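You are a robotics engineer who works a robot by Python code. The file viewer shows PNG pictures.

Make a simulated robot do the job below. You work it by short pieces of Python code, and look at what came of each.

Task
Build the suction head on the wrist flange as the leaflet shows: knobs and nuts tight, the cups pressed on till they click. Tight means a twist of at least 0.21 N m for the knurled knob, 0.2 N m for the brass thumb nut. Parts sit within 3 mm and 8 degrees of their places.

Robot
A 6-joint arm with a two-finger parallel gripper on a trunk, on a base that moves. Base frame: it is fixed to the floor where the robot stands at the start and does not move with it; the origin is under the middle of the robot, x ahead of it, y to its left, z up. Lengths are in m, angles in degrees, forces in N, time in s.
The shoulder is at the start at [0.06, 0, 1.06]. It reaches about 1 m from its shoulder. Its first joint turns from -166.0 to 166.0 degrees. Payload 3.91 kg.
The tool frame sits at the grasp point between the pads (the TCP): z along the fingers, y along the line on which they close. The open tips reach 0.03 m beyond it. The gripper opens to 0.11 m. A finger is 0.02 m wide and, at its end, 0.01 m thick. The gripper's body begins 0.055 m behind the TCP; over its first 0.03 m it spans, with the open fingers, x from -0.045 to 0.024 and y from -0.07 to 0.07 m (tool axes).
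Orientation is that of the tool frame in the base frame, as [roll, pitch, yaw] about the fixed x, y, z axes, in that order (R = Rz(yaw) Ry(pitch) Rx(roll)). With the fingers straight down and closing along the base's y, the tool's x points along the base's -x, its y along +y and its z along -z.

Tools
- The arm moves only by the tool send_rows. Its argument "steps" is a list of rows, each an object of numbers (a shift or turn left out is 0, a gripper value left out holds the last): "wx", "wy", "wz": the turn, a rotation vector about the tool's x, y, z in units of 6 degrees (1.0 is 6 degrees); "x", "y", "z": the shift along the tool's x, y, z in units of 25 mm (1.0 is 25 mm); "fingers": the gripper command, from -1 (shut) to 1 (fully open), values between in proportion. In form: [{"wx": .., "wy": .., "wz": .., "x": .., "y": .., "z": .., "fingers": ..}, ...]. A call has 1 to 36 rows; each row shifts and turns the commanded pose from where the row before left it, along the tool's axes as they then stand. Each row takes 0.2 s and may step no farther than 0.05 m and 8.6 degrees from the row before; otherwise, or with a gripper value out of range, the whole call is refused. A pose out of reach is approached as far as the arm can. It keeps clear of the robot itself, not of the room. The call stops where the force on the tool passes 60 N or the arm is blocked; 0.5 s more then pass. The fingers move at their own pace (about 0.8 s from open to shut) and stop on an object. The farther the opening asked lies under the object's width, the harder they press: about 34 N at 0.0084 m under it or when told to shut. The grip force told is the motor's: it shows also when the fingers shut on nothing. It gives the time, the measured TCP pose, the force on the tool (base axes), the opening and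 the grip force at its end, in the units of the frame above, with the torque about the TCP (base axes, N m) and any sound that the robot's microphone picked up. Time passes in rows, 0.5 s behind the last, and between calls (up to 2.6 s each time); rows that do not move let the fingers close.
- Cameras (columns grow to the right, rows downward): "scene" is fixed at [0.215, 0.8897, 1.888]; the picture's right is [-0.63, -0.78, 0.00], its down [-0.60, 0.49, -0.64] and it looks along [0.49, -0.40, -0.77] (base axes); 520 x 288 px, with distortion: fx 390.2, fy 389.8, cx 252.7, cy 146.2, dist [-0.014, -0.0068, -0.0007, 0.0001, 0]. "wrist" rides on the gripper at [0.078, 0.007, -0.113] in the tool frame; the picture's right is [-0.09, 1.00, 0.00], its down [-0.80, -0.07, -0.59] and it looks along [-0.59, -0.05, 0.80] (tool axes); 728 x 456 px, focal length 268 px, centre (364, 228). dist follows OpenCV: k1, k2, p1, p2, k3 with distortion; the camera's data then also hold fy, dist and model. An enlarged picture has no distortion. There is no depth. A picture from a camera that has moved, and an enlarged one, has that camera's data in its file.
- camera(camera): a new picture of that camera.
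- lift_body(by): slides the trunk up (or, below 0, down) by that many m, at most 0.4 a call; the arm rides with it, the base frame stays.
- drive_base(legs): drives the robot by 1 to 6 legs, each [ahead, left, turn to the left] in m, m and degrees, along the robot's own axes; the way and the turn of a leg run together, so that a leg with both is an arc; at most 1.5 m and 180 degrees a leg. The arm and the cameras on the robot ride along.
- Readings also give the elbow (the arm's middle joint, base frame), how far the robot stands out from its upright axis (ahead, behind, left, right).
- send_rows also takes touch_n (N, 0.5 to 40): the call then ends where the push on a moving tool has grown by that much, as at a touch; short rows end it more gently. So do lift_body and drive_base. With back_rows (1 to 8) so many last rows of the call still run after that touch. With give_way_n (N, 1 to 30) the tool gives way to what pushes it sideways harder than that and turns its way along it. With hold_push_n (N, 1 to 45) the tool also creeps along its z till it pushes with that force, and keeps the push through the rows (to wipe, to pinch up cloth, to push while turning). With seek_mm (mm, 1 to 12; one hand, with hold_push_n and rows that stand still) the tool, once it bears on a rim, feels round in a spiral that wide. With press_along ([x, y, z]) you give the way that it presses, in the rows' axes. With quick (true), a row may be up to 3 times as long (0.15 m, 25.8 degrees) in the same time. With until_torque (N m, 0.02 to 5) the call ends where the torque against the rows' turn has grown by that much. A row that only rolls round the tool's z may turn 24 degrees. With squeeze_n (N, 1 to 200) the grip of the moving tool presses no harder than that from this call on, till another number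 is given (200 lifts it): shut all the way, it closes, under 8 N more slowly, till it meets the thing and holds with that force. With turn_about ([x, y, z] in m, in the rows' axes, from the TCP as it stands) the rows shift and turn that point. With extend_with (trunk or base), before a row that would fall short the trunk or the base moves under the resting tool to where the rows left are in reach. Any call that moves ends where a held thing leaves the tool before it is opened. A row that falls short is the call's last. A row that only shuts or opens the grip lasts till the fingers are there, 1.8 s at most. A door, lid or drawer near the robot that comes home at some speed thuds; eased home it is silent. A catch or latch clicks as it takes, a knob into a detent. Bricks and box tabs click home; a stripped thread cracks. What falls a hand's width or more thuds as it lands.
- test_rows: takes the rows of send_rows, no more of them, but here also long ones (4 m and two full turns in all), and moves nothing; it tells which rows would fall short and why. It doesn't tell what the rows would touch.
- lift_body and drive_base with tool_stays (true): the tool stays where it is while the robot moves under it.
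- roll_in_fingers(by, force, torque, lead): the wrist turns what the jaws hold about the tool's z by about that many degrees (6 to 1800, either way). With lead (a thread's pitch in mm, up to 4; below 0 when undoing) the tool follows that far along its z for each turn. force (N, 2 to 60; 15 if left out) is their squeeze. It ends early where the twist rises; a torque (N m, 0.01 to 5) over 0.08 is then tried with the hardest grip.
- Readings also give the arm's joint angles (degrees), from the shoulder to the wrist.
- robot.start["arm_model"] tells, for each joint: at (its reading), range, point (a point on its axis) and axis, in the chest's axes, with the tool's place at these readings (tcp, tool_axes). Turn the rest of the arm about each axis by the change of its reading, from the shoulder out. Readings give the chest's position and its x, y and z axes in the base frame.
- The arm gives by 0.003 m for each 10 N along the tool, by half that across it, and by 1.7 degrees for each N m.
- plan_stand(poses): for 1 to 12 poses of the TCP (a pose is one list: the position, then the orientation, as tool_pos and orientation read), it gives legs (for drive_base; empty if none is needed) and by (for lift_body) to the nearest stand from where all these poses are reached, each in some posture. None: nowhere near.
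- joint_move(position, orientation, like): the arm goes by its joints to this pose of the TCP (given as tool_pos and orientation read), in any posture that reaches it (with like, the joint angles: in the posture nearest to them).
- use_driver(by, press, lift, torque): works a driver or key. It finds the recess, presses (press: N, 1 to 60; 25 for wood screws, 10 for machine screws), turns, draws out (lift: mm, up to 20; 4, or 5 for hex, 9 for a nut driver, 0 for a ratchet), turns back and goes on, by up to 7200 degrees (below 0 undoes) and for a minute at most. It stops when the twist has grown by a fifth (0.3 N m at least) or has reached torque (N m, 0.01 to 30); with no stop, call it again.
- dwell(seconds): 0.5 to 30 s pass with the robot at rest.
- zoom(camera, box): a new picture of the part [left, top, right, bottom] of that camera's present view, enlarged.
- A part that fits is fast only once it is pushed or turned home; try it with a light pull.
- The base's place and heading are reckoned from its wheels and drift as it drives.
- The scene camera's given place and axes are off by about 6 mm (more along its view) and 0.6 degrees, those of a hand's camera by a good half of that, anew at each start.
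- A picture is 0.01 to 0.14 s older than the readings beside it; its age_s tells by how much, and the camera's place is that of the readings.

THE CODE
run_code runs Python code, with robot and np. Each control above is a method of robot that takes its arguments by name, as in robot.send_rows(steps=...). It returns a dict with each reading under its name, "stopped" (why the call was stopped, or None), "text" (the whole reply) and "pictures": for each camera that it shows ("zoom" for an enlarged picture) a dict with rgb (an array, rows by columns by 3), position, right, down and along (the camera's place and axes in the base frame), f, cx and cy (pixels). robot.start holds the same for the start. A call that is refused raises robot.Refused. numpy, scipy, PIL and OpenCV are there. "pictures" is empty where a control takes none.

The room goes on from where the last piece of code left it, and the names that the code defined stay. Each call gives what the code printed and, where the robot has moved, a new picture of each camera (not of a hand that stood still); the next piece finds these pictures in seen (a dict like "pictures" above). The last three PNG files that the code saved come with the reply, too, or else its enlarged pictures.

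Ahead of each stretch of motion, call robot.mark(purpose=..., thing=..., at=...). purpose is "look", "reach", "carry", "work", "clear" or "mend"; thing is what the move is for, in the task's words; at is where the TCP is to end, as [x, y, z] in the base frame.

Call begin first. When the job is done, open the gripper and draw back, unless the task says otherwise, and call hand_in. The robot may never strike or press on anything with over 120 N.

Request:
begin()

```text
The code runs in /workdir/runs/start0.
t: 0.0
tool_pos: [0.4082, -0.2472, 1.2185]
orientation: [180.0, 0.0, 180.0]
wrist_force: [0.1, -1.5, -0.2]
ft_torque: [0.03, -0.02, -0.01]
finger_gap: 0.11
finger_force: 0.1
joint angles: [26.6, 15.1, 0.0, 77.0, 0.0, 87.9, -26.6]
elbow: [0.1178, -0.0258, 1.4872]
trunk travel left (down, up): [-0.475, 0.065]
robot x, y, heading: [0.0011, -0.0015, -0.2]
stands out: [0.481, 0.28, 0.28, 0.318]
chest position: [-0.0003, -0.0006, 1.0578]
chest axes: [[1.0, 0.0, -0.0005], [0.0, 1.0, 0.0006], [0.0005, -0.0006, 1.0]]
at 0 s; pictures: scene, wrist
```

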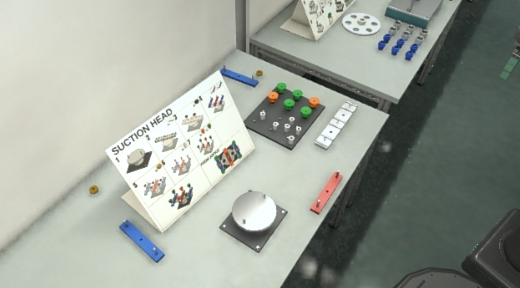

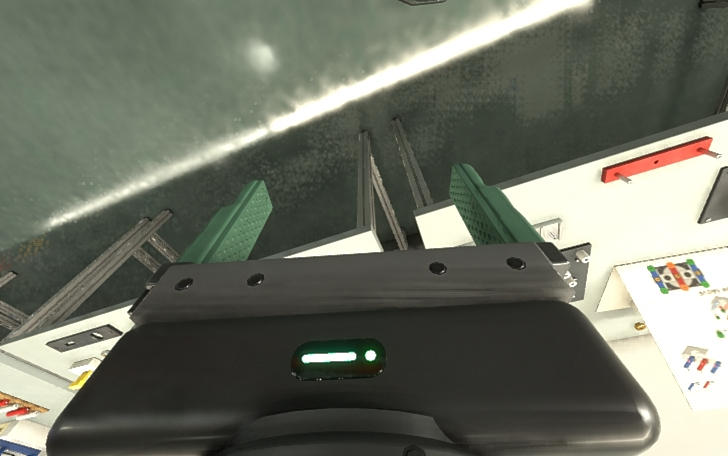

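```python
import json
from PIL import Image
print(robot.start.keys())
print(robot.start['arm_model'])
print(robot.start['text'])
for k,v in robot.start['pictures'].items():
    print(k,{a:b for a,b in v.items() if a!='rgb'})
def Z(cam,box,name):
    r=robot.zoom(camera=cam,box=box)
    p=r['pictures']['zoom']
    Image.fromarray(p['rgb']).save(name)
    print(name,p['rgb'].shape,{a:b for a,b in p.items() if a!='rgb'})
    return p
z1=Z('scene',[100,65,260,235],'z1.png')
z2=Z('scene',[210,55,370,155],'z2.png')
z3=Z('scene',[200,160,360,260],'z3.png')
```

```text
dict_keys(['stopped', 'text', 't', 'tool_pos', 'orientation', 'wrist_force', 'ft_torque', 'finger_gap', 'finger_force', 'joint angles', 'elbow', 'trunk travel left (down, up)', 'robot x, y, heading', 'stands out', 'chest position', 'chest axes', 'pictures', 'arm_model'])
{'at': [26.59, 15.07, 0.0, 77.05, 0.0, 87.88, -26.59], 'range': [[-164.0, 164.0], [-84.0, 118.0], [0.0, 0.0], [2.0, 152.0], [-164.0, 164.0], [-115.0, 115.0], [-172.0, 172.0]], 'point': [[0.0596, 0.0005, -0.1799], [0.0595, 0.0006, 0.0001], [0.0894, -0.0143, 0.1247], [0.1161, -0.0276, 0.4284], [0.2174, -0.0783, 0.3743], [0.407, -0.246, 0.3654], [0.4071, -0.2461, 0.2954]], 'axis': [[0.0005, -0.0006, -1.0], [0.4476, 0.8942, -0.0003], [0.0, 0.0, 0.0], [0.4476, 0.8942, -0.0003], [0.8936, -0.4473, -0.0363], [0.4476, 0.8942, -0.0004], [0.0005, -0.0007, -1.0]], 'slides': [False, False, False, False, False, False, False], 'tcp': [0.4071, -0.2462, 0.1604], 'tool_axes': [[-1.0, 0.0, -0.0005], [0.0, 1.0, -0.0007], [0.0005, -0.0007, -1.0]]}
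t: 0.0
tool_pos: [0.4082, -0.2472, 1.2185]
orientation: [180.0, 0.0, 180.0]
wrist_force: [0.1, -1.5, -0.2]
ft_torque: [0.03, -0.02, -0.01]
finger_gap: 0.11
finger_force: 0.1
joint angles: [26.6, 15.1, 0.0, 77.0, 0.0, 87.9, -26.6]
elbow: [0.1178, -0.0258, 1.4872]
trunk travel left (down, up): [-0.475, 0.065]
robot x, y, heading: [0.0011, -0.0015, -0.2]
stands out: [0.481, 0.28, 0.28, 0.318]
chest position: [-0.0003, -0.0006, 1.0578]
chest axes: [[1.0, 0.0, -0.0005], [0.0, 1.0, 0.0006], [0.0005, -0.0006, 1.0]]
scene {'position': array([0.215 , 0.8897, 1.888 ]), 'right': array([-0.6315, -0.7754,  0.    ]), 'down': array([-0.5988,  0.4877, -0.6353]), 'along': array([ 0.4926, -0.4012, -0.7723]), 'f': 390.2, 'cx': 252.7, 'cy': 146.2, 'fy': 389.8, 'dist': array([-0.014 , -0.0068, -0.0007,  0.0001,  0.    ]), 'model': 'radial', 'age_s': 0.115}
wrist {'position': array([ 0.3299, -0.2412,  1.3325]), 'right': array([ 8.770e-02,  9.961e-01, -4.000e-04]), 'down': array([ 0.8007, -0.0703,  0.5948]), 'along': array([ 0.5925, -0.0525, -0.8039]), 'f': 268.0, 'cx': 364.0, 'cy': 228.0, 'age_s': 0.108}
z1.png (289, 520, 3) {'position': array([0.215 , 0.8897, 1.888 ]), 'right': array([-0.6315, -0.7754,  0.    ]), 'down': array([-0.5988,  0.4877, -0.6353]), 'along': array([ 0.4926, -0.4012, -0.7723]), 'f': 660.4, 'cx': 383.5, 'cy': 137.8, 'age_s': 0.115}
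z2.png (289, 520, 3) {'position': array([0.215 , 0.8897, 1.888 ]), 'right': array([-0.6315, -0.7754,  0.    ]), 'down': array([-0.5988,  0.4877, -0.6353]), 'along': array([ 0.4926, -0.4012, -0.7723]), 'f': 1124.1, 'cx': 152.2, 'cy': 263.3, 'age_s': 0.115}
z3.png (289, 520, 3) {'position': array([0.215 , 0.8897, 1.888 ]), 'right': array([-0.6315, -0.7754,  0.    ]), 'down': array([-0.5988,  0.4877, -0.6353]), 'along': array([ 0.4926, -0.4012, -0.7723]), 'f': 1121.3, 'cx': 181.1, 'cy': -39.7, 'age_s': 0.115}
at 0 s; pictures: z1.png, z2.png, z3.png
```

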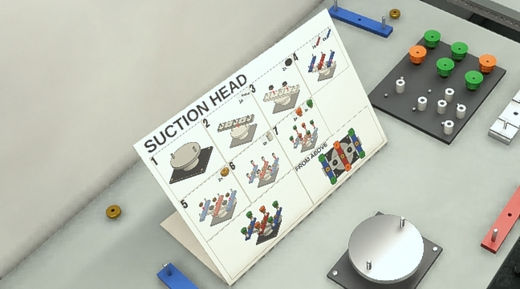

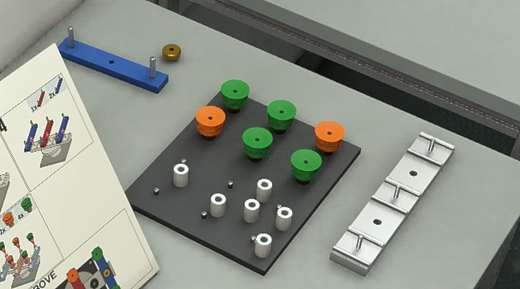

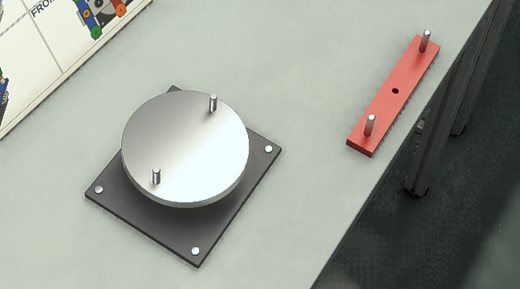

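```python
def Zs(cam,box):
    r=robot.zoom(camera=cam,box=box)
    return r['pictures']['zoom']
def mosaic(cam,x0,y0,nx,ny,w,h,name,up=1):
    rows=[]
    for j in range(ny):
        rows.append(np.hstack([Zs(cam,[x0+i*w,y0+j*h,x0+(i+1)*w,y0+(j+1)*h])['rgb'] for i in range(nx)]))
    im=Image.fromarray(np.vstack(rows))
    if up!=1: im=im.resize((int(im.width*up),int(im.height*up)),Image.LANCZOS)
    im.save(name); print(im.size)
    return im
im=mosaic('scene',100,70,2,4,80,44,'leaf.png',1.5)
```

```text
(1560, 1734)
at 0 s; pictures: leaf.png
```

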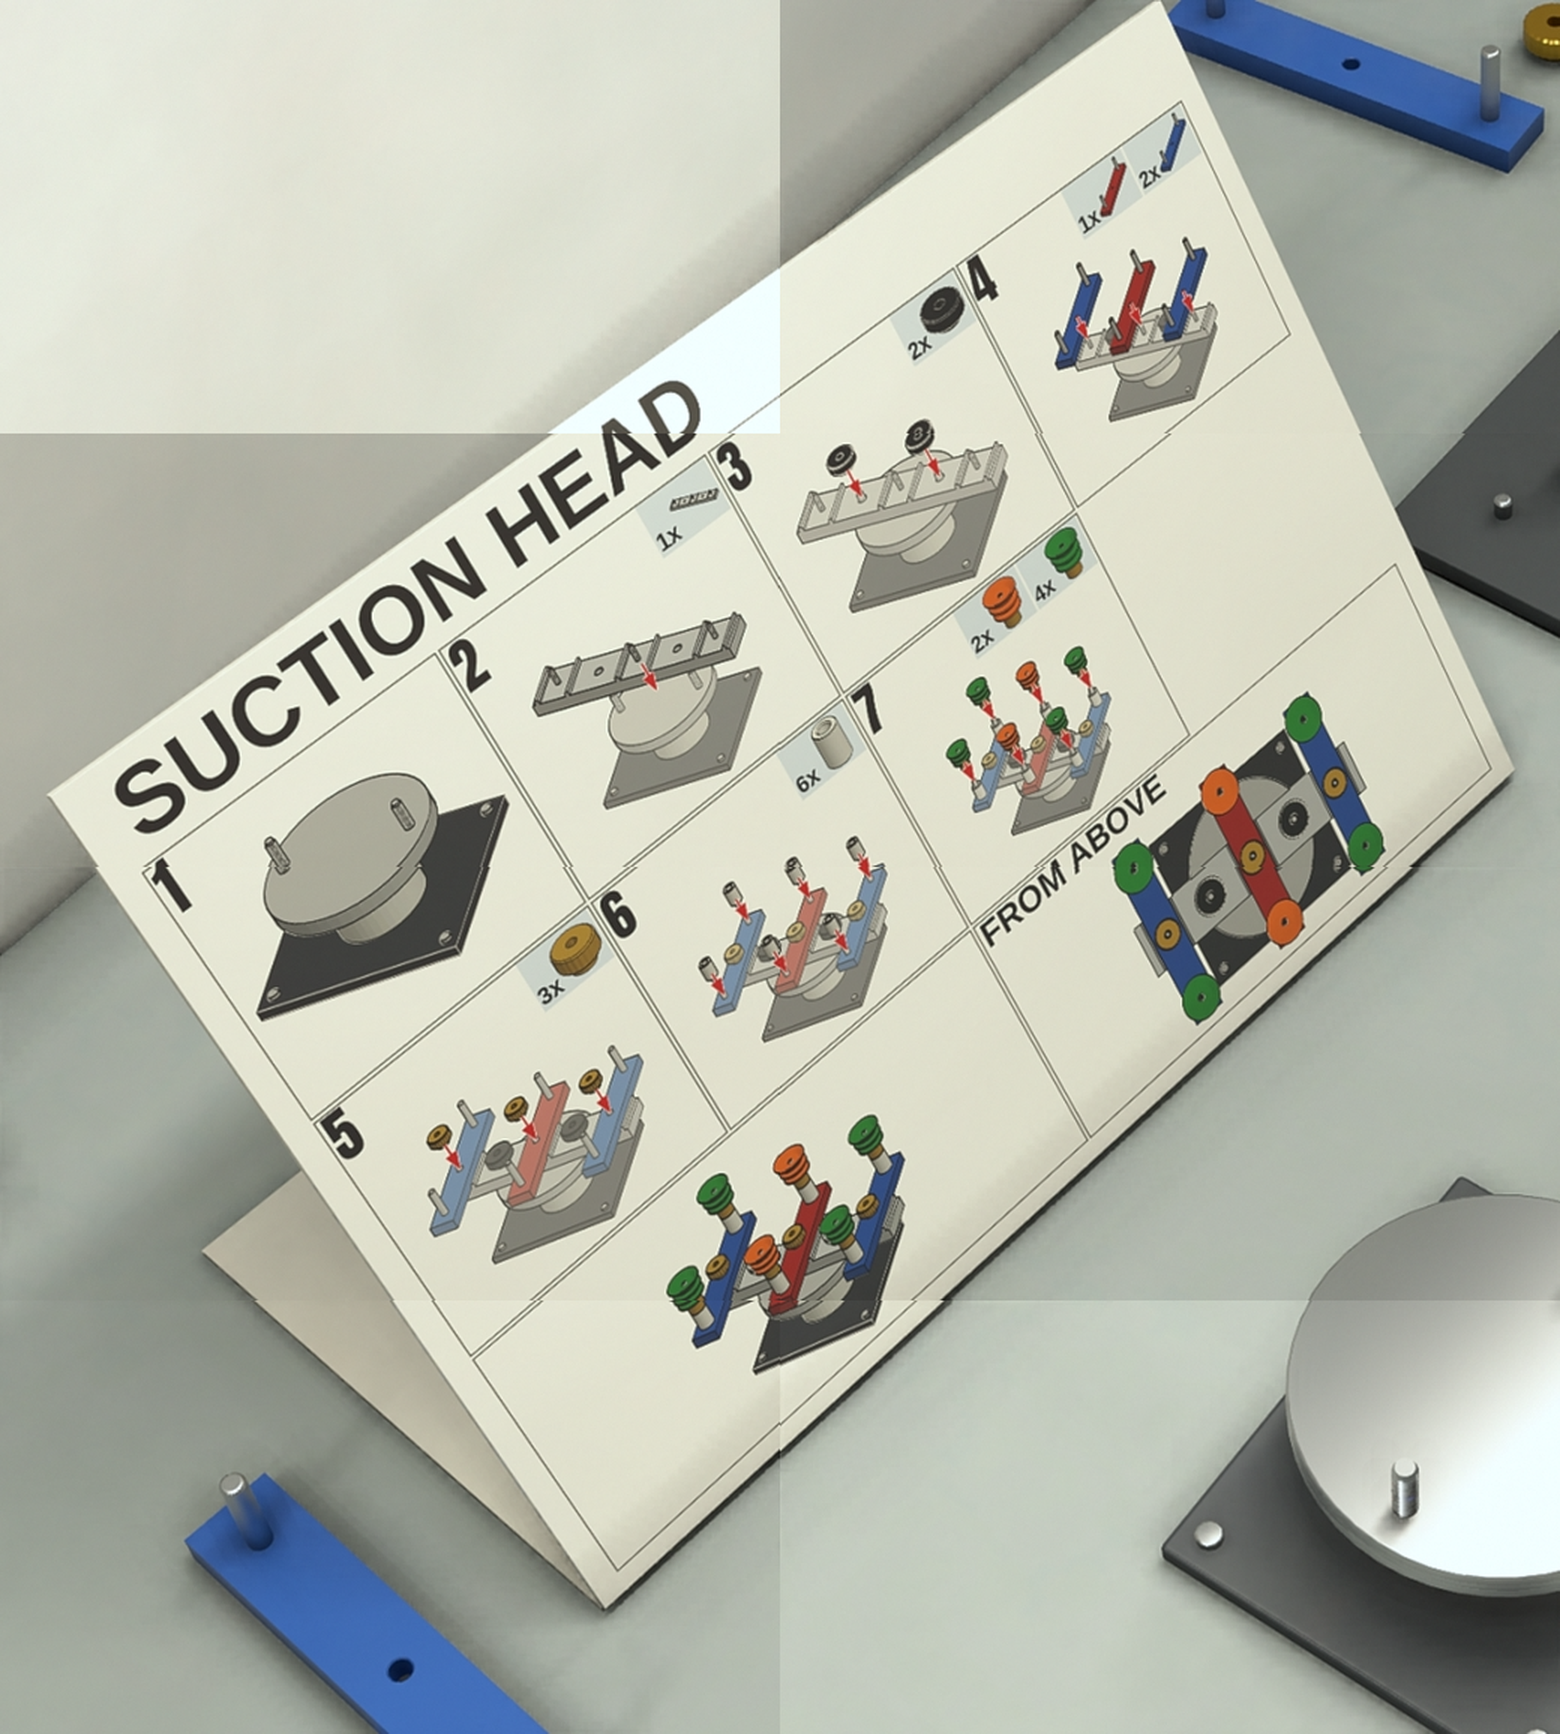

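```python
im=mosaic('scene',200,45,3,3,70,39,'m1.png',1)
im=mosaic('scene',190,160,3,3,70,39,'m2.png',1)
im=mosaic('scene',0,140,3,3,86,48,'m3.png',1)
```

```text
(1560, 867)
(1560, 867)
(1560, 867)
at 0 s; pictures: m1.png, m2.png, m3.png
```

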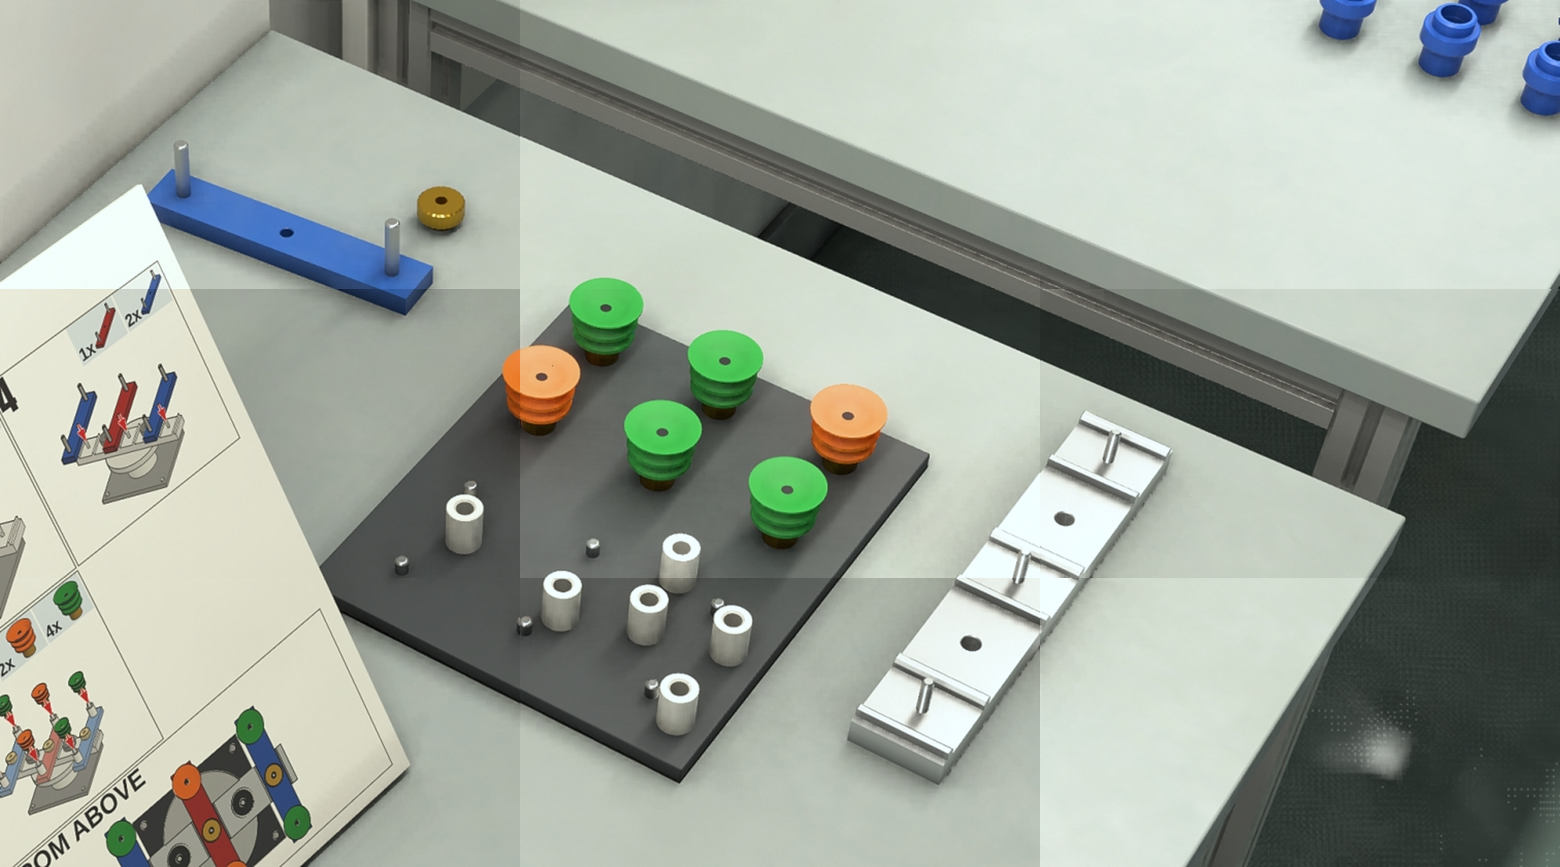

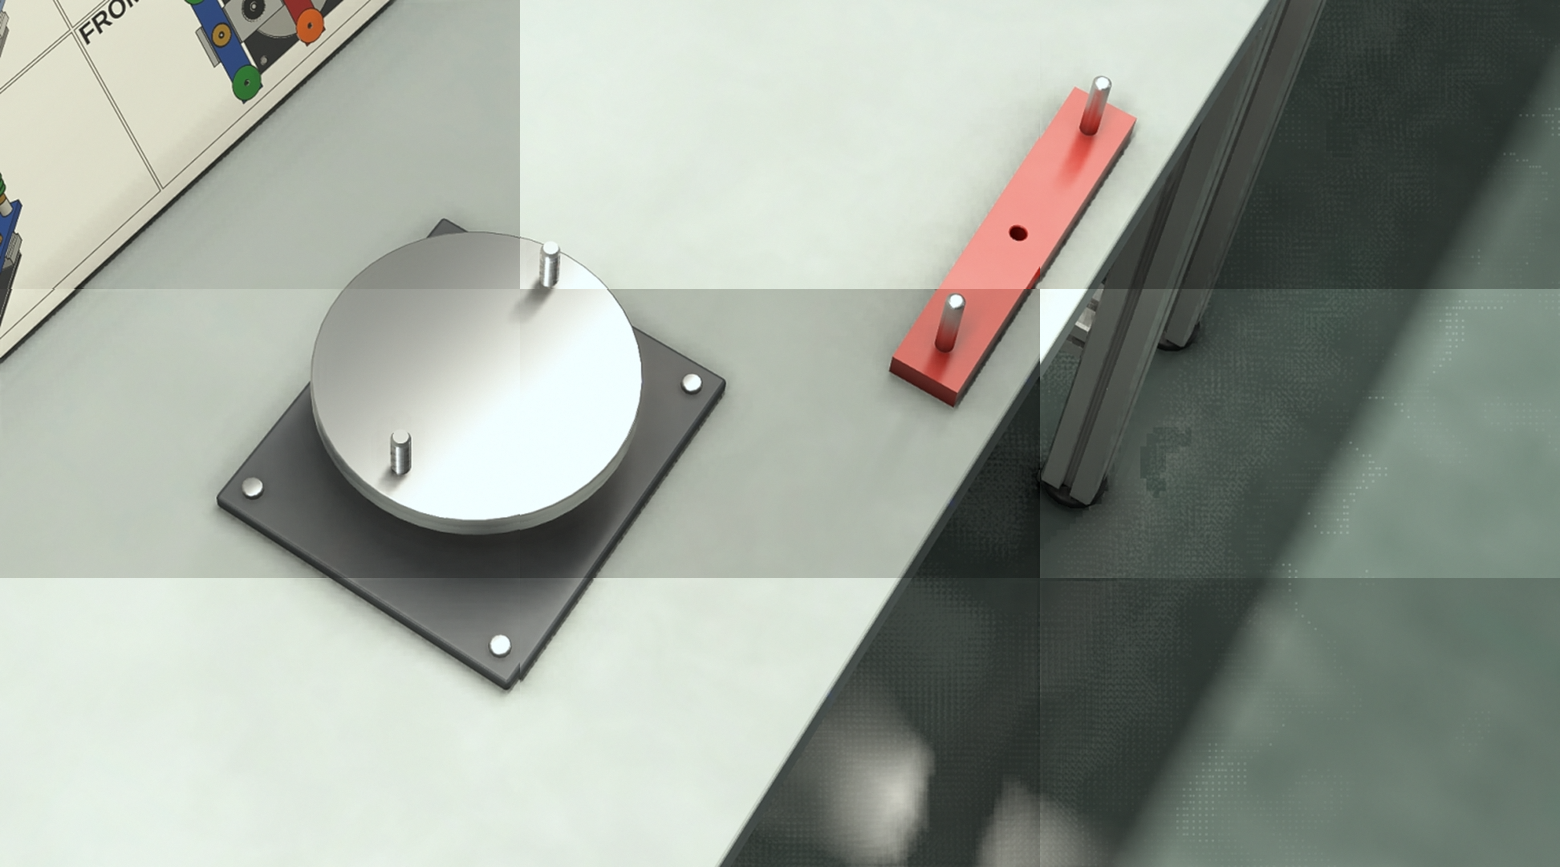

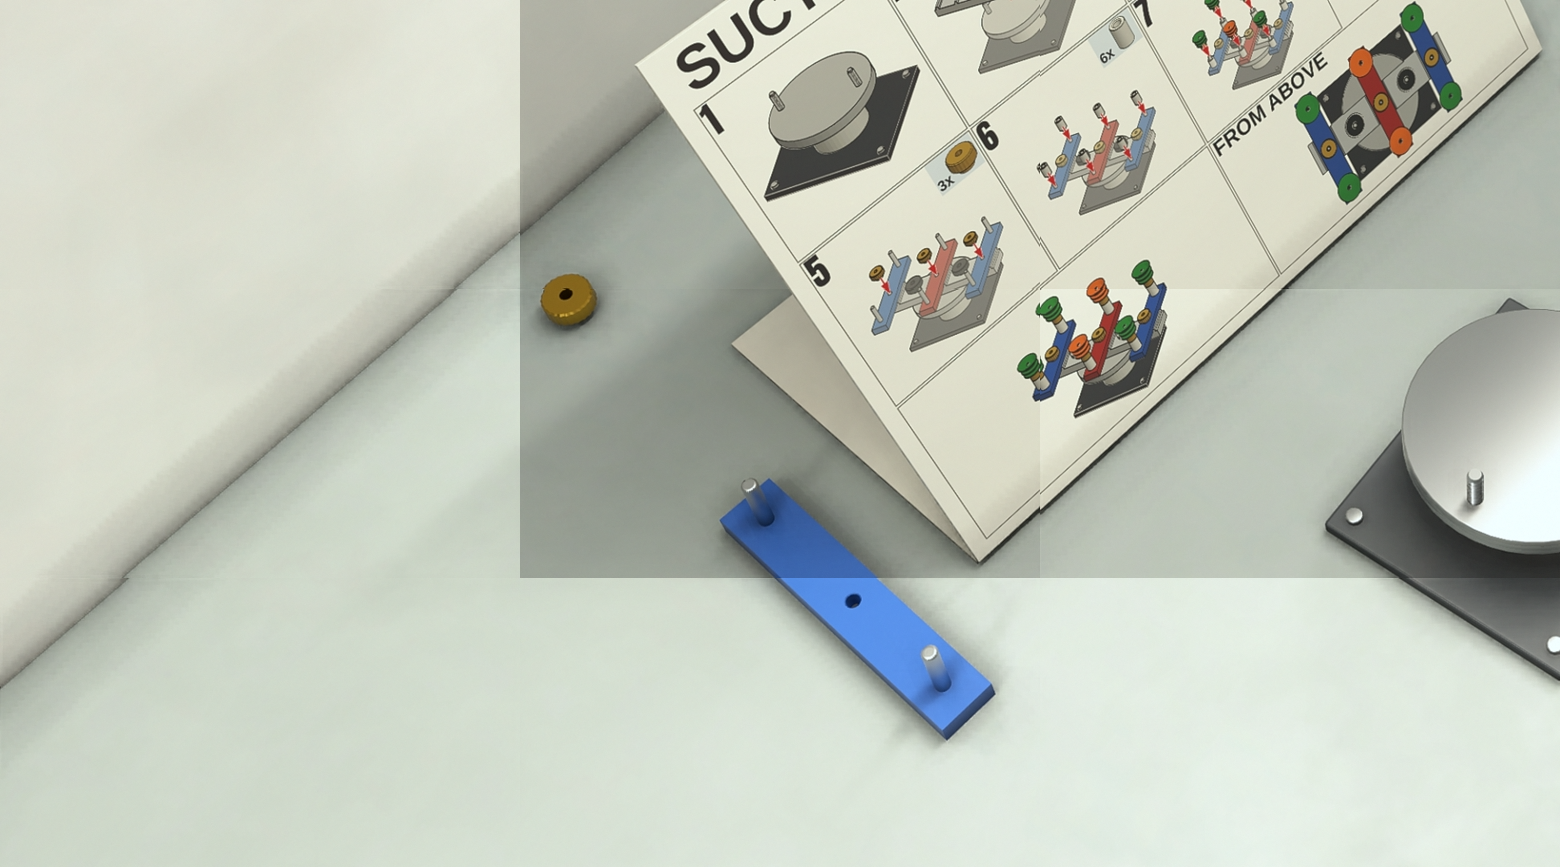

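```python
im=mosaic('wrist',500,100,2,4,114,71,'w1.png',1)
im=mosaic('scene',0,0,3,3,173,96,'m3.png',1)
```

```text
(1456, 1824)
(1560, 867)
at 0 s; pictures: w1.png, m3.png
```

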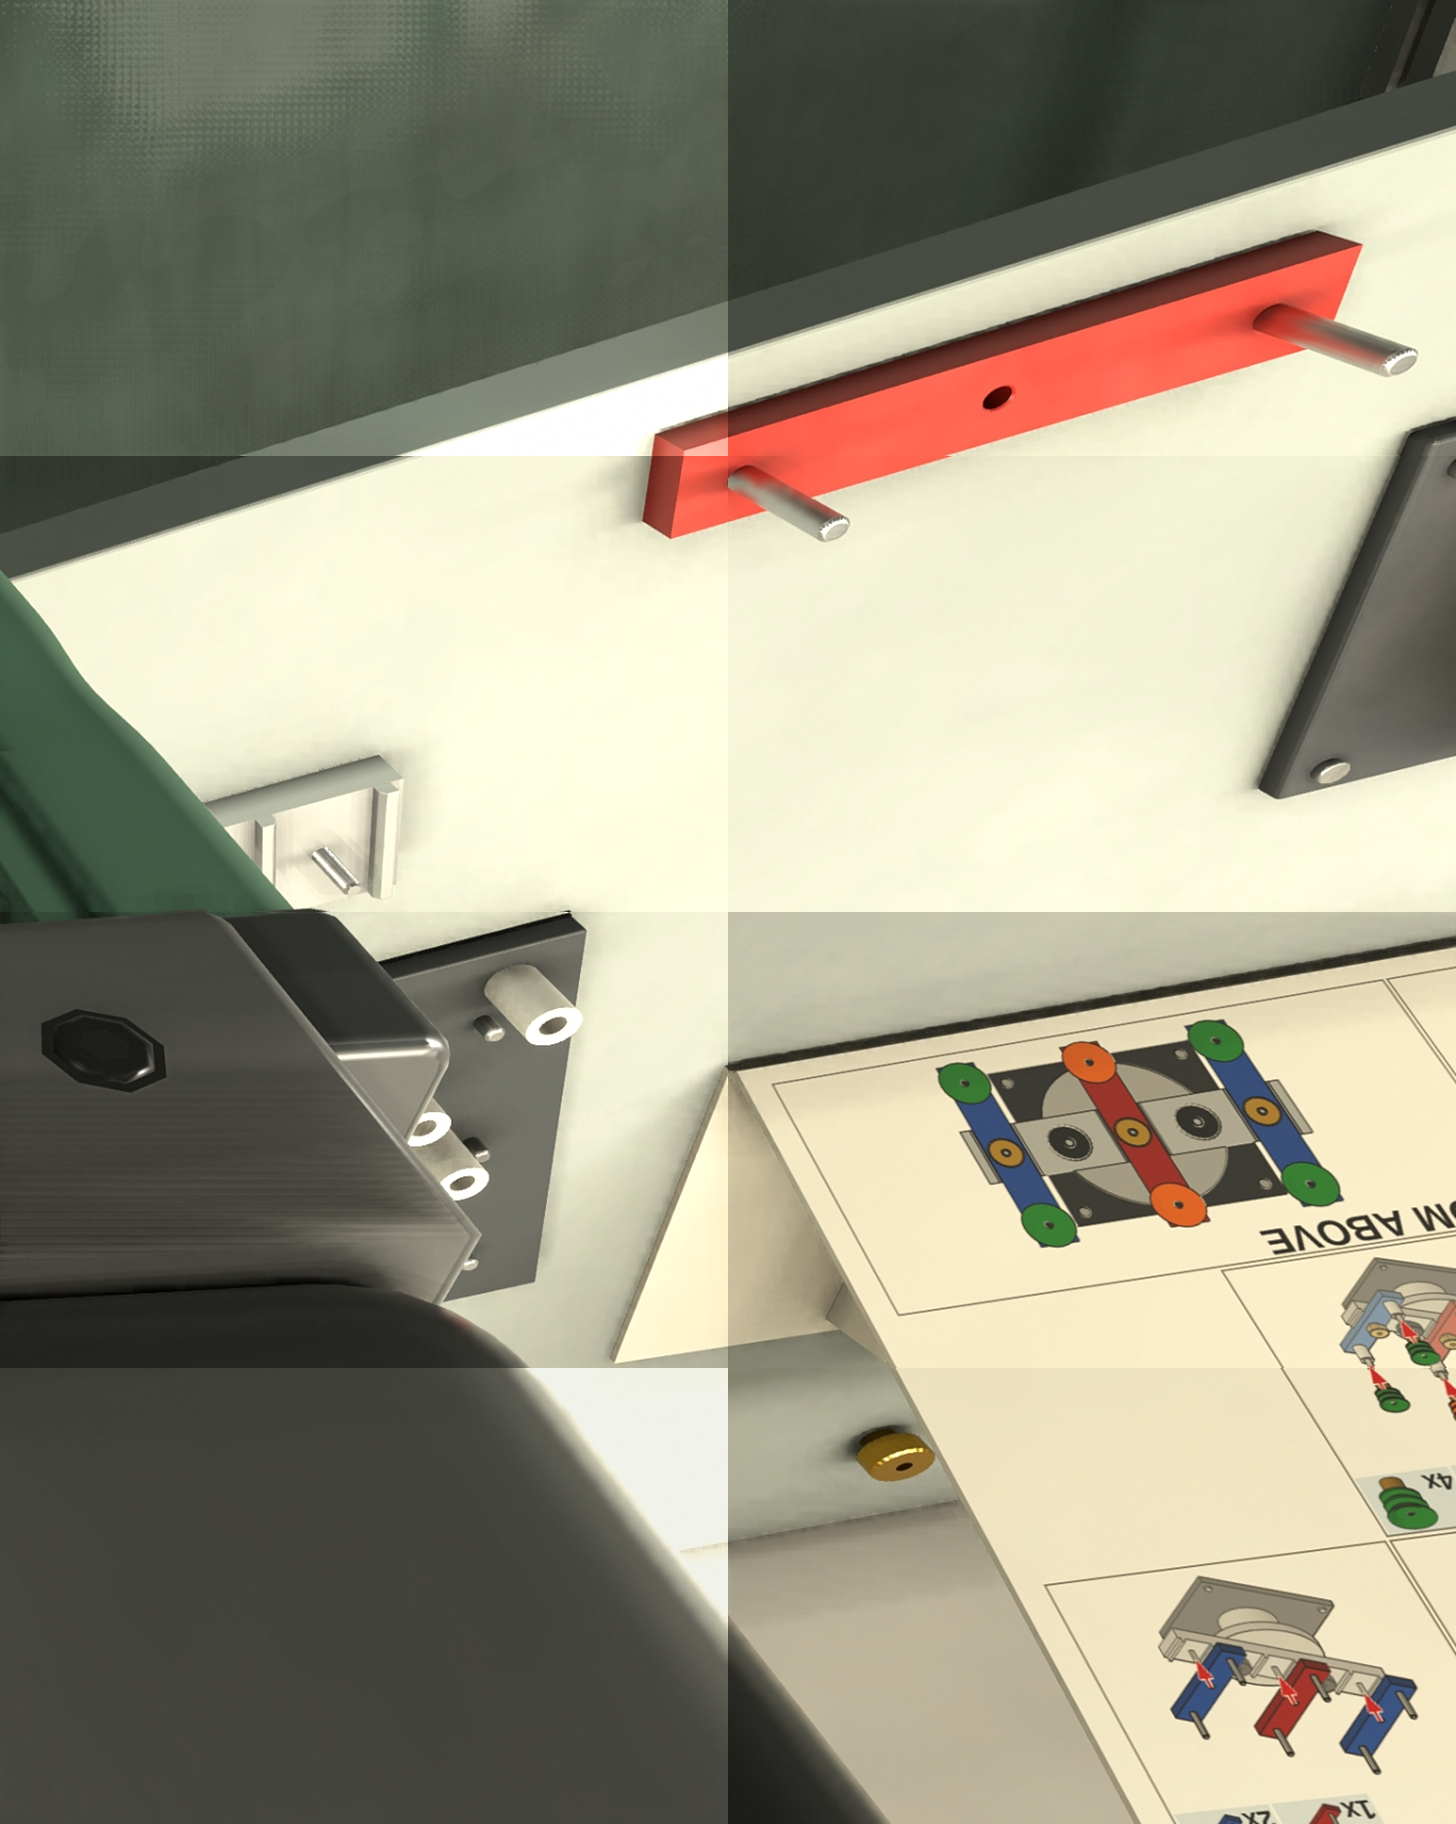

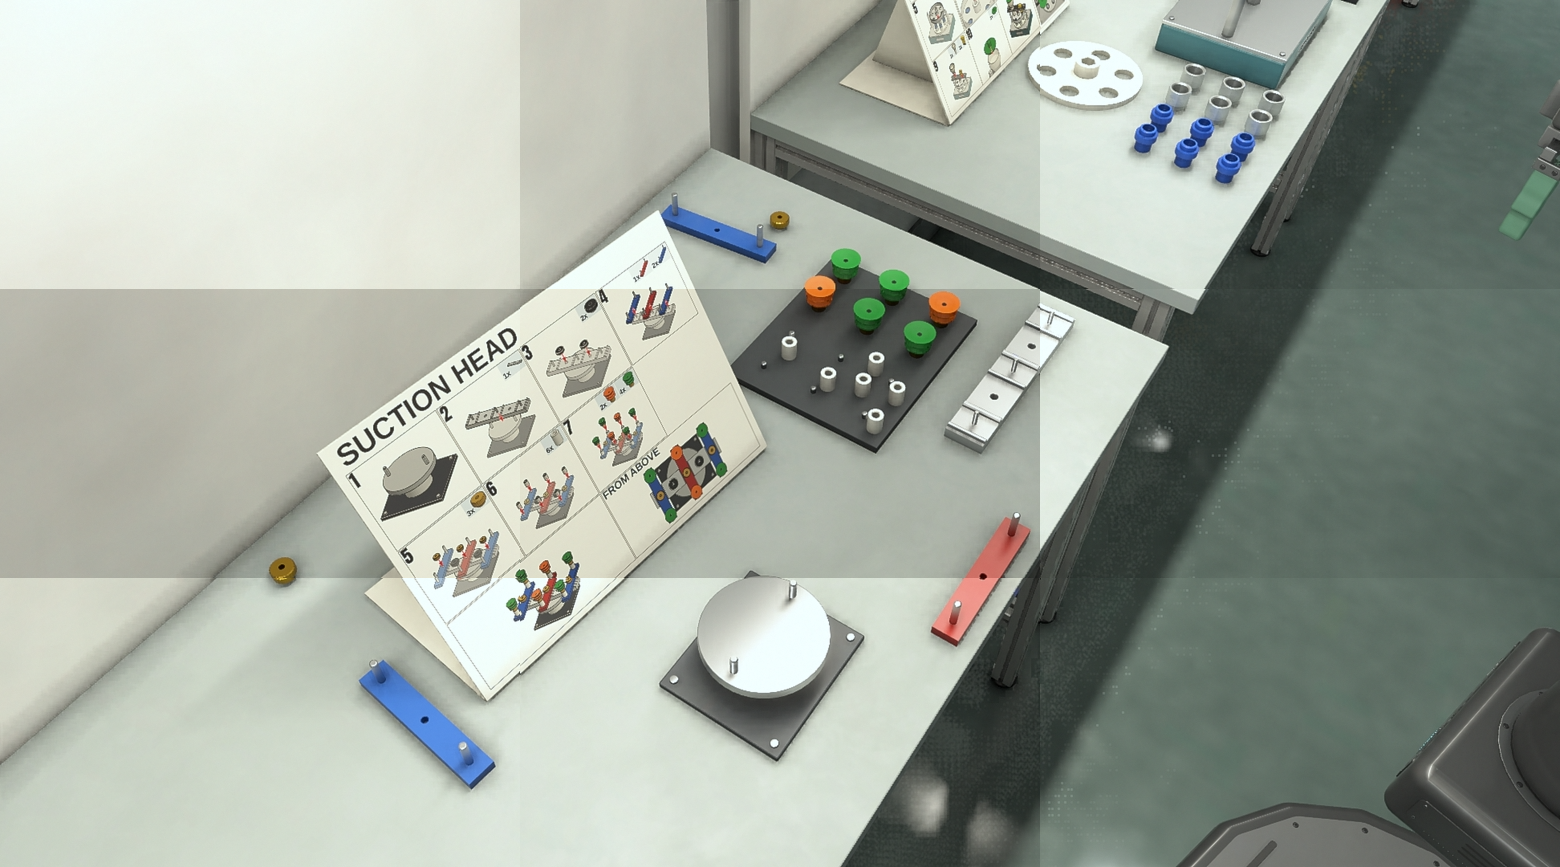

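```python
import cv2
from scipy.spatial.transform import Rotation as Rot
from PIL import ImageDraw
np.set_printoptions(precision=4,suppress=True,linewidth=150)
def ray(p,u,v):
    d=p['along']+p['right']*(u-p['cx'])/p['f']+p['down']*(v-p['cy'])/p.get('fy',p['f'])
    return np.array(p['position']),d/np.linalg.norm(d)
def proj(p,X):
    X=np.asarray(X,float); d=X-p['position']
    z=d@p['along']
    return np.stack([p['cx']+p['f']*(d@p['right'])/z,p['cy']+p.get('fy',p['f'])*(d@p['down'])/z],-1)
def onz(r,z):
    o,d=r; return o+d*(z-o[2])/d[2]
def tri(rs):
    A=np.zeros((3,3));b=np.zeros(3)
    for o,d in rs:
        M=np.eye(3)-np.outer(d,d);A+=M;b+=M@o
    X=np.linalg.solve(A,b)
    return X,[round(float(np.linalg.norm(np.cross(X-o,d))),4) for o,d in rs]
class Mos:
    def __init__(s,cam,x0,y0,nx,ny,w,h,name=None):
        s.t=[[Zs(cam,[x0+i*w,y0+j*h,x0+(i+1)*w,y0+(j+1)*h]) for i in range(nx)] for j in range(ny)]
        s.H,s.W=s.t[0][0]['rgb'].shape[:2]
        s.im=np.vstack([np.hstack([p['rgb'] for p in r]) for r in s.t])
        if name: Image.fromarray(s.im).save(name)
    def ray(s,u,v):
        i=int(u//s.W);j=int(v//s.H)
        return ray(s.t[j][i],u-i*s.W,v-j*s.H)
M1=Mos('scene',200,45,3,3,70,39);M2=Mos('scene',190,160,3,3,70,39);M3=Mos('scene',0,140,3,3,86,48);W1=Mos('wrist',500,100,2,4,114,71)
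M0=Mos('scene',0,0,3,3,173,96)
for n,a,b in [('redhole',M2.ray(1018,233),W1.ray(997,397)),('pinA',M2.ray(1102,83),W1.ray(835,529)),('pinB',M2.ray(956,301),W1.ray(1401,362)),
  ('redcorner bottom',M2.ray(955,406),W1.ray(1318,231)),('redcorner top',M2.ray(958,393),W1.ray(1362,244)),
  ('bolt',M2.ray(691,382),W1.ray(1333,772)),('sleeve',M1.ray(679,688),W1.ray(553,1025)),('leafcorner',M1.ray(409,766),W1.ray(728,1070)),('beampin',M1.ray(928,682),W1.ray(352,888))]:
    print(n,*tri([a,b]))
```

```text
redhole [0.5808 0.2887 0.8539] [0.0034, 0.0034]
pinA [0.5999 0.2266 0.8878] [0.0029, 0.0029]
pinB [0.5613 0.3518 0.8898] [0.0033, 0.0033]
redcorner bottom [0.542  0.363  0.8437] [0.0036, 0.0036]
redcorner top [0.5419 0.3635 0.8551] [0.0035, 0.0035]
bolt [0.6593 0.4327 0.8695] [0.0446, 0.0446]
sleeve [0.8053 0.2375 0.8743] [0.0011, 0.0011]
leafcorner [0.8669 0.3475 0.8445] [0.0007, 0.0007]
beampin [0.7356 0.1446 0.8729] [0.0014, 0.0014]
at 0 s; pictures: 098_zoom.png, 099_zoom.png, 100_zoom.png
```

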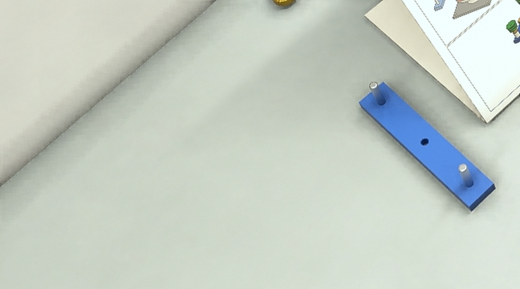

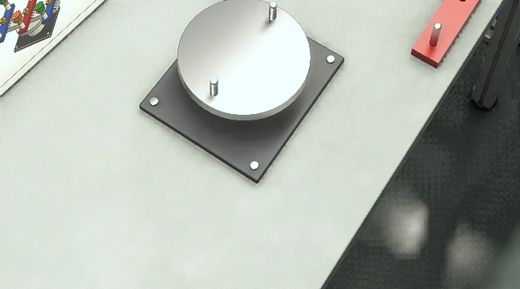

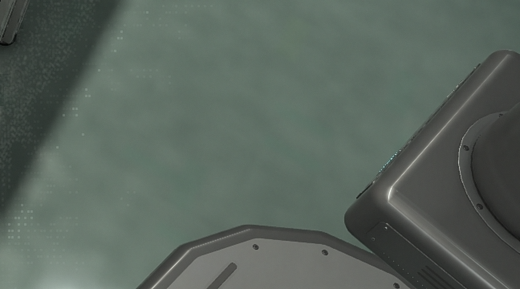

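```python
T=0.843
def pr(n,r,z): 
    X=onz(r,z); print(n,X); return X
for n,uv in [('tab corner near right',(1167,346)),('tab corner far right',(711,148)),('tab front edge',(842,866)),('wall edge',(0,765)),
 ('leaf fl',(488,700)),('leaf fr',(766,448)),('leaf bl',(366,595))]:
    pr(n,M0.ray(*uv),T)
pr('nutL',M3.ray(566,294),T+.014);pr('nutR',M1.ray(441,201),T+.014);pr('nut3',W1.ray(905,1466),T+.014)
for n,m,uv,z in [('blueL hole',M3,(853,601),.011),('blueL p1',M3,(750,486),.045),('blueL p2',M3,(930,652),.045),
 ('blueR hole',M1,(287,233),.011),('blueR p1',M1,(181,145),.045),('blueR p2',M1,(392,223),.045),
 ('beam h1',M1,(1064,519),.012),('beam h2',M1,(970,643),.012),('beam c1',M1,(848,739),0),('beam c2',M1,(938,783),0),
 ('beam c1t',M1,(851,722),.012),('beam c2t',M1,(942,766),.012),
 ('plate1',M2,(217,503),0),('plate2',M2,(510,690),0),('plate3',M2,(726,390),0),
 ('tray1',M1,(680,782),0),('tray2',M1,(929,462),0)]:
    pr(n,m.ray(*uv),T+z)
for z in (0.88,0.89,0.9,.91,.92):
    a=onz(M2.ray(401,470),z);b=onz(M2.ray(548,282),z);print(z,a,b,(a+b)/2,np.linalg.norm(a-b))
for z in (1.0,1.05,1.1,1.15):
    a=onz(M0.ray(318,454),z);b=onz(M0.ray(660,211),z);print('leaf top',z,a,b,np.linalg.norm(a-b))
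print('plate',tri([M2.ray(726,390),W1.ray(1410,432)]),tri([M2.ray(445,221),W1.ray(1278,798)]))
```

```text
tab corner near right [ 0.6793 -0.141   0.843 ]
tab corner far right [1.3519 0.0548 0.843 ]
tab front edge [0.454  0.6001 0.843 ]
wall edge [1.0274 1.1573 0.843 ]
leaf fl [0.7923 0.7612 0.843 ]
leaf fr [0.8673 0.3487 0.843 ]
leaf bl [0.9793 0.7985 0.843 ]
nutL [1.0549 0.8531 0.857 ]
nutR [1.1573 0.0869 0.857 ]
nut3 [1.1325 0.5375 0.857 ]
blueL hole [0.8068 0.8212 0.854 ]
blueL p1 [0.8709 0.8327 0.888 ]
blueL p2 [0.7423 0.8084 0.888 ]
blueR hole [1.1924 0.1666 0.854 ]
blueR p1 [1.2537 0.1905 0.888 ]
blueR p2 [1.1316 0.1425 0.888 ]
beam h1 [0.7789 0.0016 0.855 ]
beam h2 [0.7509 0.0973 0.855 ]
beam c1 [0.7514 0.1766 0.843 ]
beam c2 [0.7061 0.163  0.843 ]
beam c1t [0.7517 0.1764 0.855 ]
beam c2t [0.7064 0.1626 0.855 ]
plate1 [0.701 0.622 0.843]
plate2 [0.5659 0.5813 0.843 ]
plate3 [0.611  0.4298 0.843 ]
tray1 [0.7822 0.2555 0.843 ]
tray2 [0.8561 0.0142 0.843 ]
0.88 [0.65   0.5674 0.88  ] [0.6798 0.4688 0.88  ] [0.6649 0.5181 0.88  ] 0.10295961828049759
0.89 [0.6457 0.5706 0.89  ] [0.6752 0.473  0.89  ] [0.6604 0.5218 0.89  ] 0.10193819349596878
0.9 [0.6413 0.5738 0.9   ] [0.6706 0.4772 0.9   ] [0.656  0.5255 0.9   ] 0.10091676871144012
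0.91 [0.637 0.577 0.91 ] [0.666  0.4813 0.91  ] [0.6515 0.5291 0.91  ] 0.09989534392691117
0.92 [0.6327 0.5801 0.92  ] [0.6613 0.4855 0.92  ] [0.647  0.5328 0.92  ] 0.09887391914238258
leaf top 1.0 [1.0392 0.7741 1.    ] [1.1236 0.3    1.    ] 0.48152225375381824
leaf top 1.05 [0.9928 0.7806 1.05  ] [1.0725 0.3332 1.05  ] 0.45440951424065285
leaf top 1.1 [0.9464 0.7871 1.1   ] [1.0213 0.3664 1.1   ] 0.42729677472748745
leaf top 1.15 [0.9    0.7936 1.15  ] [0.9702 0.3996 1.15  ] 0.40018403521432205
plate (array([0.6078, 0.4309, 0.844 ]), [0.0026, 0.0026]) (array([0.7421, 0.4704, 0.8503]), [0.0014, 0.0014])
at 0 s; pictures: none, as the robot has not moved
```

```python
MR=Mos('scene',340,170,2,2,90,59,'robot.png')
WL=Mos('wrist',0,0,2,2,364,228,'wfull.png')
for P in ([[1.1325,0.5375,0.86,180,0,180]],[[1.055,0.853,0.86,180,0,180]],[[1.192,0.167,0.86,180,0,107]],[[0.656,0.526,0.93,180,0,180],[0.765,0.05,0.86,180,0,107]]):
    r=robot.plan_stand(poses=P); print(r['text'])
```

```text
legs: [[0.525, 0.3, 0.0]]
by: -0.2
legs: [[0.45, 0.6, 0.0]]
by: -0.2
legs: [[0.6, 0.225, 0.0]]
by: -0.2
legs: [[0.15, 0.075, 0.0]]
by: 0.0
at 0 s; pictures: scene, wrist, robot.png, wfull.png
```

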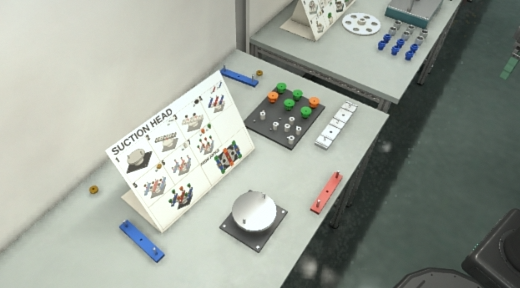

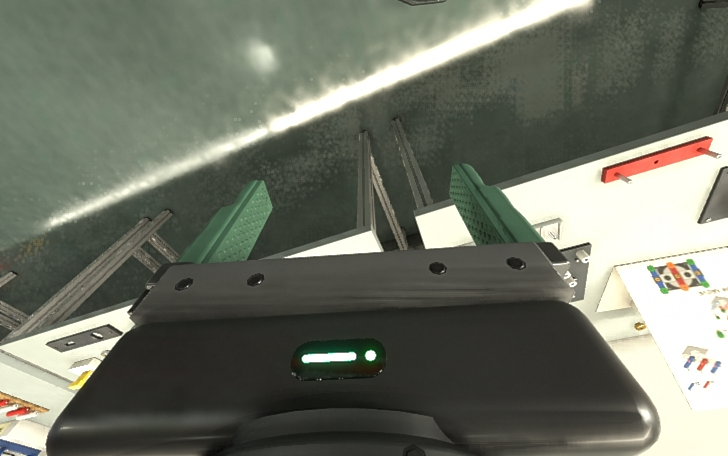

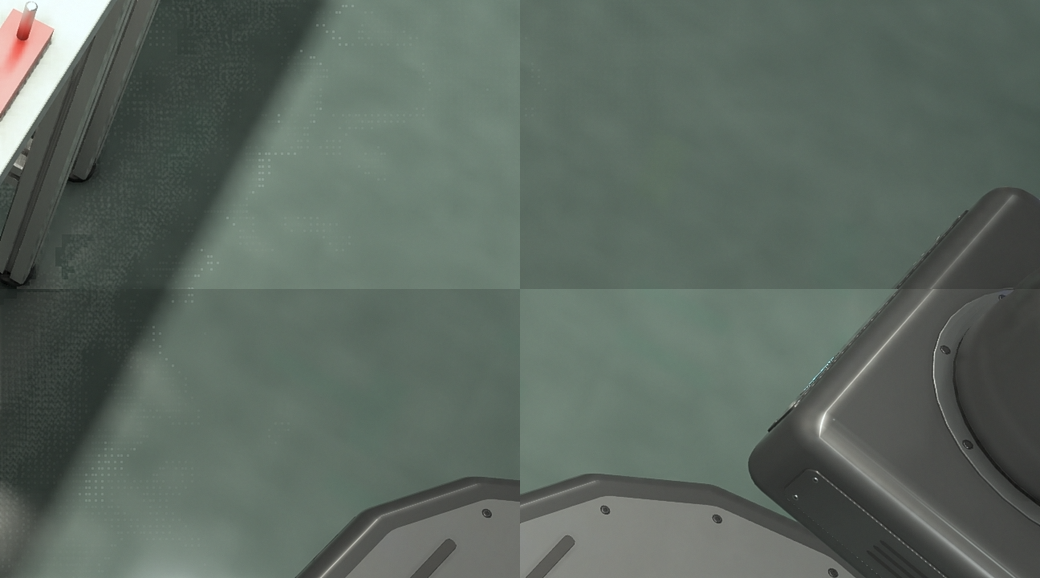

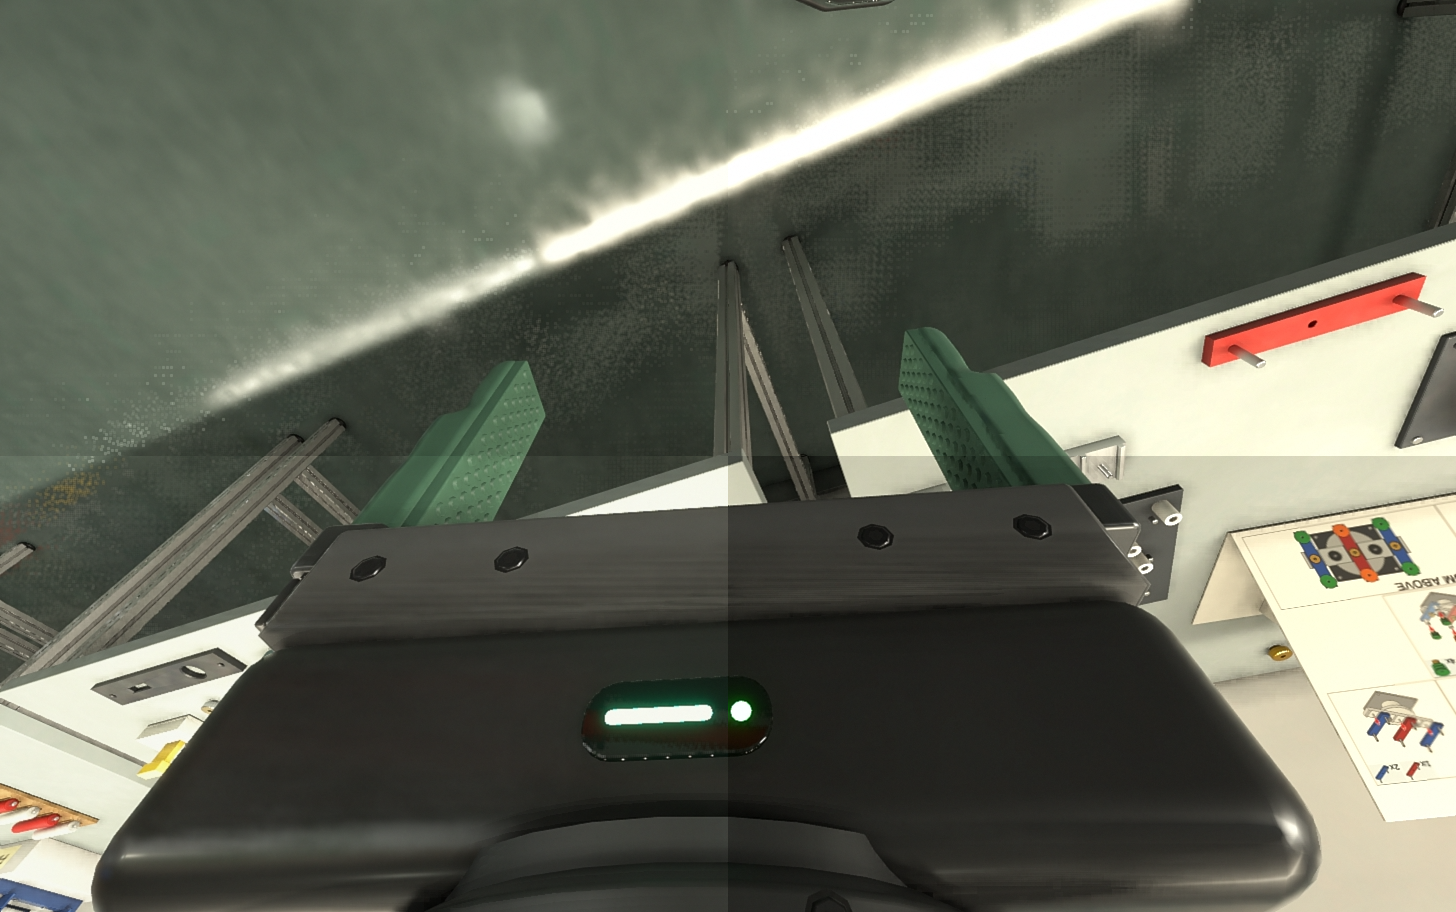

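```python
for z in (0.86,0.878):
    print(onz(MR.ray(822,425),z),onz(MR.ray(985,215),z),onz(MR.ray(750,465),z-0.03),onz(MR.ray(935,375),z))
for z in (0.2,0.25,0.3): print(onz(MR.ray(365,512),z),onz(MR.ray(472,478),z),onz(MR.ray(595,475),z))
print('leg',onz(M2.ray(1075,500),0),onz(WL.ray(792,240),0),onz(WL.ray(1410,8),0))
AM=robot.start['arm_model']
AT=np.array(AM['at']);PT=np.array(AM['point']);AX=np.array(AM['axis']);RG=np.array(AM['range'])
R0=np.array(AM['tool_axes']).T;TCP0=np.array(AM['tcp'])
def fk(q):
    R=np.eye(3);t=np.zeros(3);pts=[]
    for i in range(7):
        pts.append(R@PT[i]+t)
        if i==2: continue
        Ri=Rot.from_rotvec(AX[i]/np.linalg.norm(AX[i])*np.radians(q[i]-AT[i])).as_matrix()
        t=t+R@(PT[i]-Ri@PT[i]);R=R@Ri
    return R@TCP0+t,R@R0,np.array(pts)
p,R,pts=fk([0,0,0,90,0,90,0]);print(p,R,pts,sep='\n')
for q3 in (2,10,20,40):
    p,R,pts=fk([0,90-q3/2,0,q3,0,90-q3/2,0]);print(q3,p,R[:,2],pts[5])
# reach test
for d in (0.3,0.35,0.4,0.45):
    r=robot.test_rows(steps=[{'x':-d/0.025,'y':0.2472/0.025,'z':0.35/0.025}]);print(d,r['text'])
```

```text
[0.168  0.1256 0.86  ] [ 0.1769 -0.0773  0.86  ] [0.1799 0.1585 0.83  ] [0.1427 0.0458 0.86  ]
[0.1688 0.1389 0.878 ] [ 0.1776 -0.0604  0.878 ] [0.1805 0.1709 0.848 ] [0.144  0.0605 0.878 ]
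[ 0.2902 -0.0498  0.2   ] [ 0.2475 -0.1528  0.2   ] [ 0.2448 -0.1562  0.2   ]
[ 0.2879 -0.022   0.25  ] [ 0.2465 -0.122   0.25  ] [ 0.244  -0.1252  0.25  ]
[0.2857 0.0058 0.3   ] [ 0.2455 -0.0911  0.3   ] [ 0.2431 -0.0942  0.3   ]
leg [ 0.7043 -0.0739  0.    ] [ 0.6879 -0.1202  0.    ] [0.3657 1.0626 0.    ]
[ 0.3694 -0.0644  0.1753]
[[-1.      0.      0.0005]
 [ 0.      1.     -0.0007]
 [-0.0005 -0.0007 -1.    ]]
[[ 0.0596  0.0005 -0.1799]
 [ 0.0595  0.0006  0.0001]
 [ 0.0594  0.0007  0.1291]
 [ 0.0093  0.0008  0.4301]
 [ 0.1245  0.0008  0.3802]
 [ 0.3693 -0.0643  0.3803]
 [ 0.3694 -0.0643  0.3103]]
2 [ 0.8478 -0.0647 -0.2033] [ 0.0005 -0.0007 -1.    ] [ 0.8476 -0.0645  0.0017]
10 [ 0.8379 -0.0647 -0.1984] [ 0.0005 -0.0007 -1.    ] [ 0.8378 -0.0645  0.0066]
20 [ 0.8202 -0.0646 -0.1923] [ 0.0005 -0.0007 -1.    ] [ 0.8201 -0.0645  0.0127]
40 [ 0.7678 -0.0646 -0.1805] [ 0.0005 -0.0007 -1.    ] [ 0.7676 -0.0645  0.0245]
0.3 every row is in reach
0.35 every row is in reach
0.4 every row is in reach
0.45 would fall short: row 1 (row 1: joint 3 at its end (1 is at the shoulder); short by 0.01 m and 0.0 degrees; no clear posture reaches the last pose from here; it does with the base 0.1 m ahead and 0.0 to the left; it does with the tool turned by [21.0, -21.0, 0.0] degrees about the base axes; with extend_with the robot looks for a place from which the rows are in reach)
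at 0 s; pictures: scene, wrist
```

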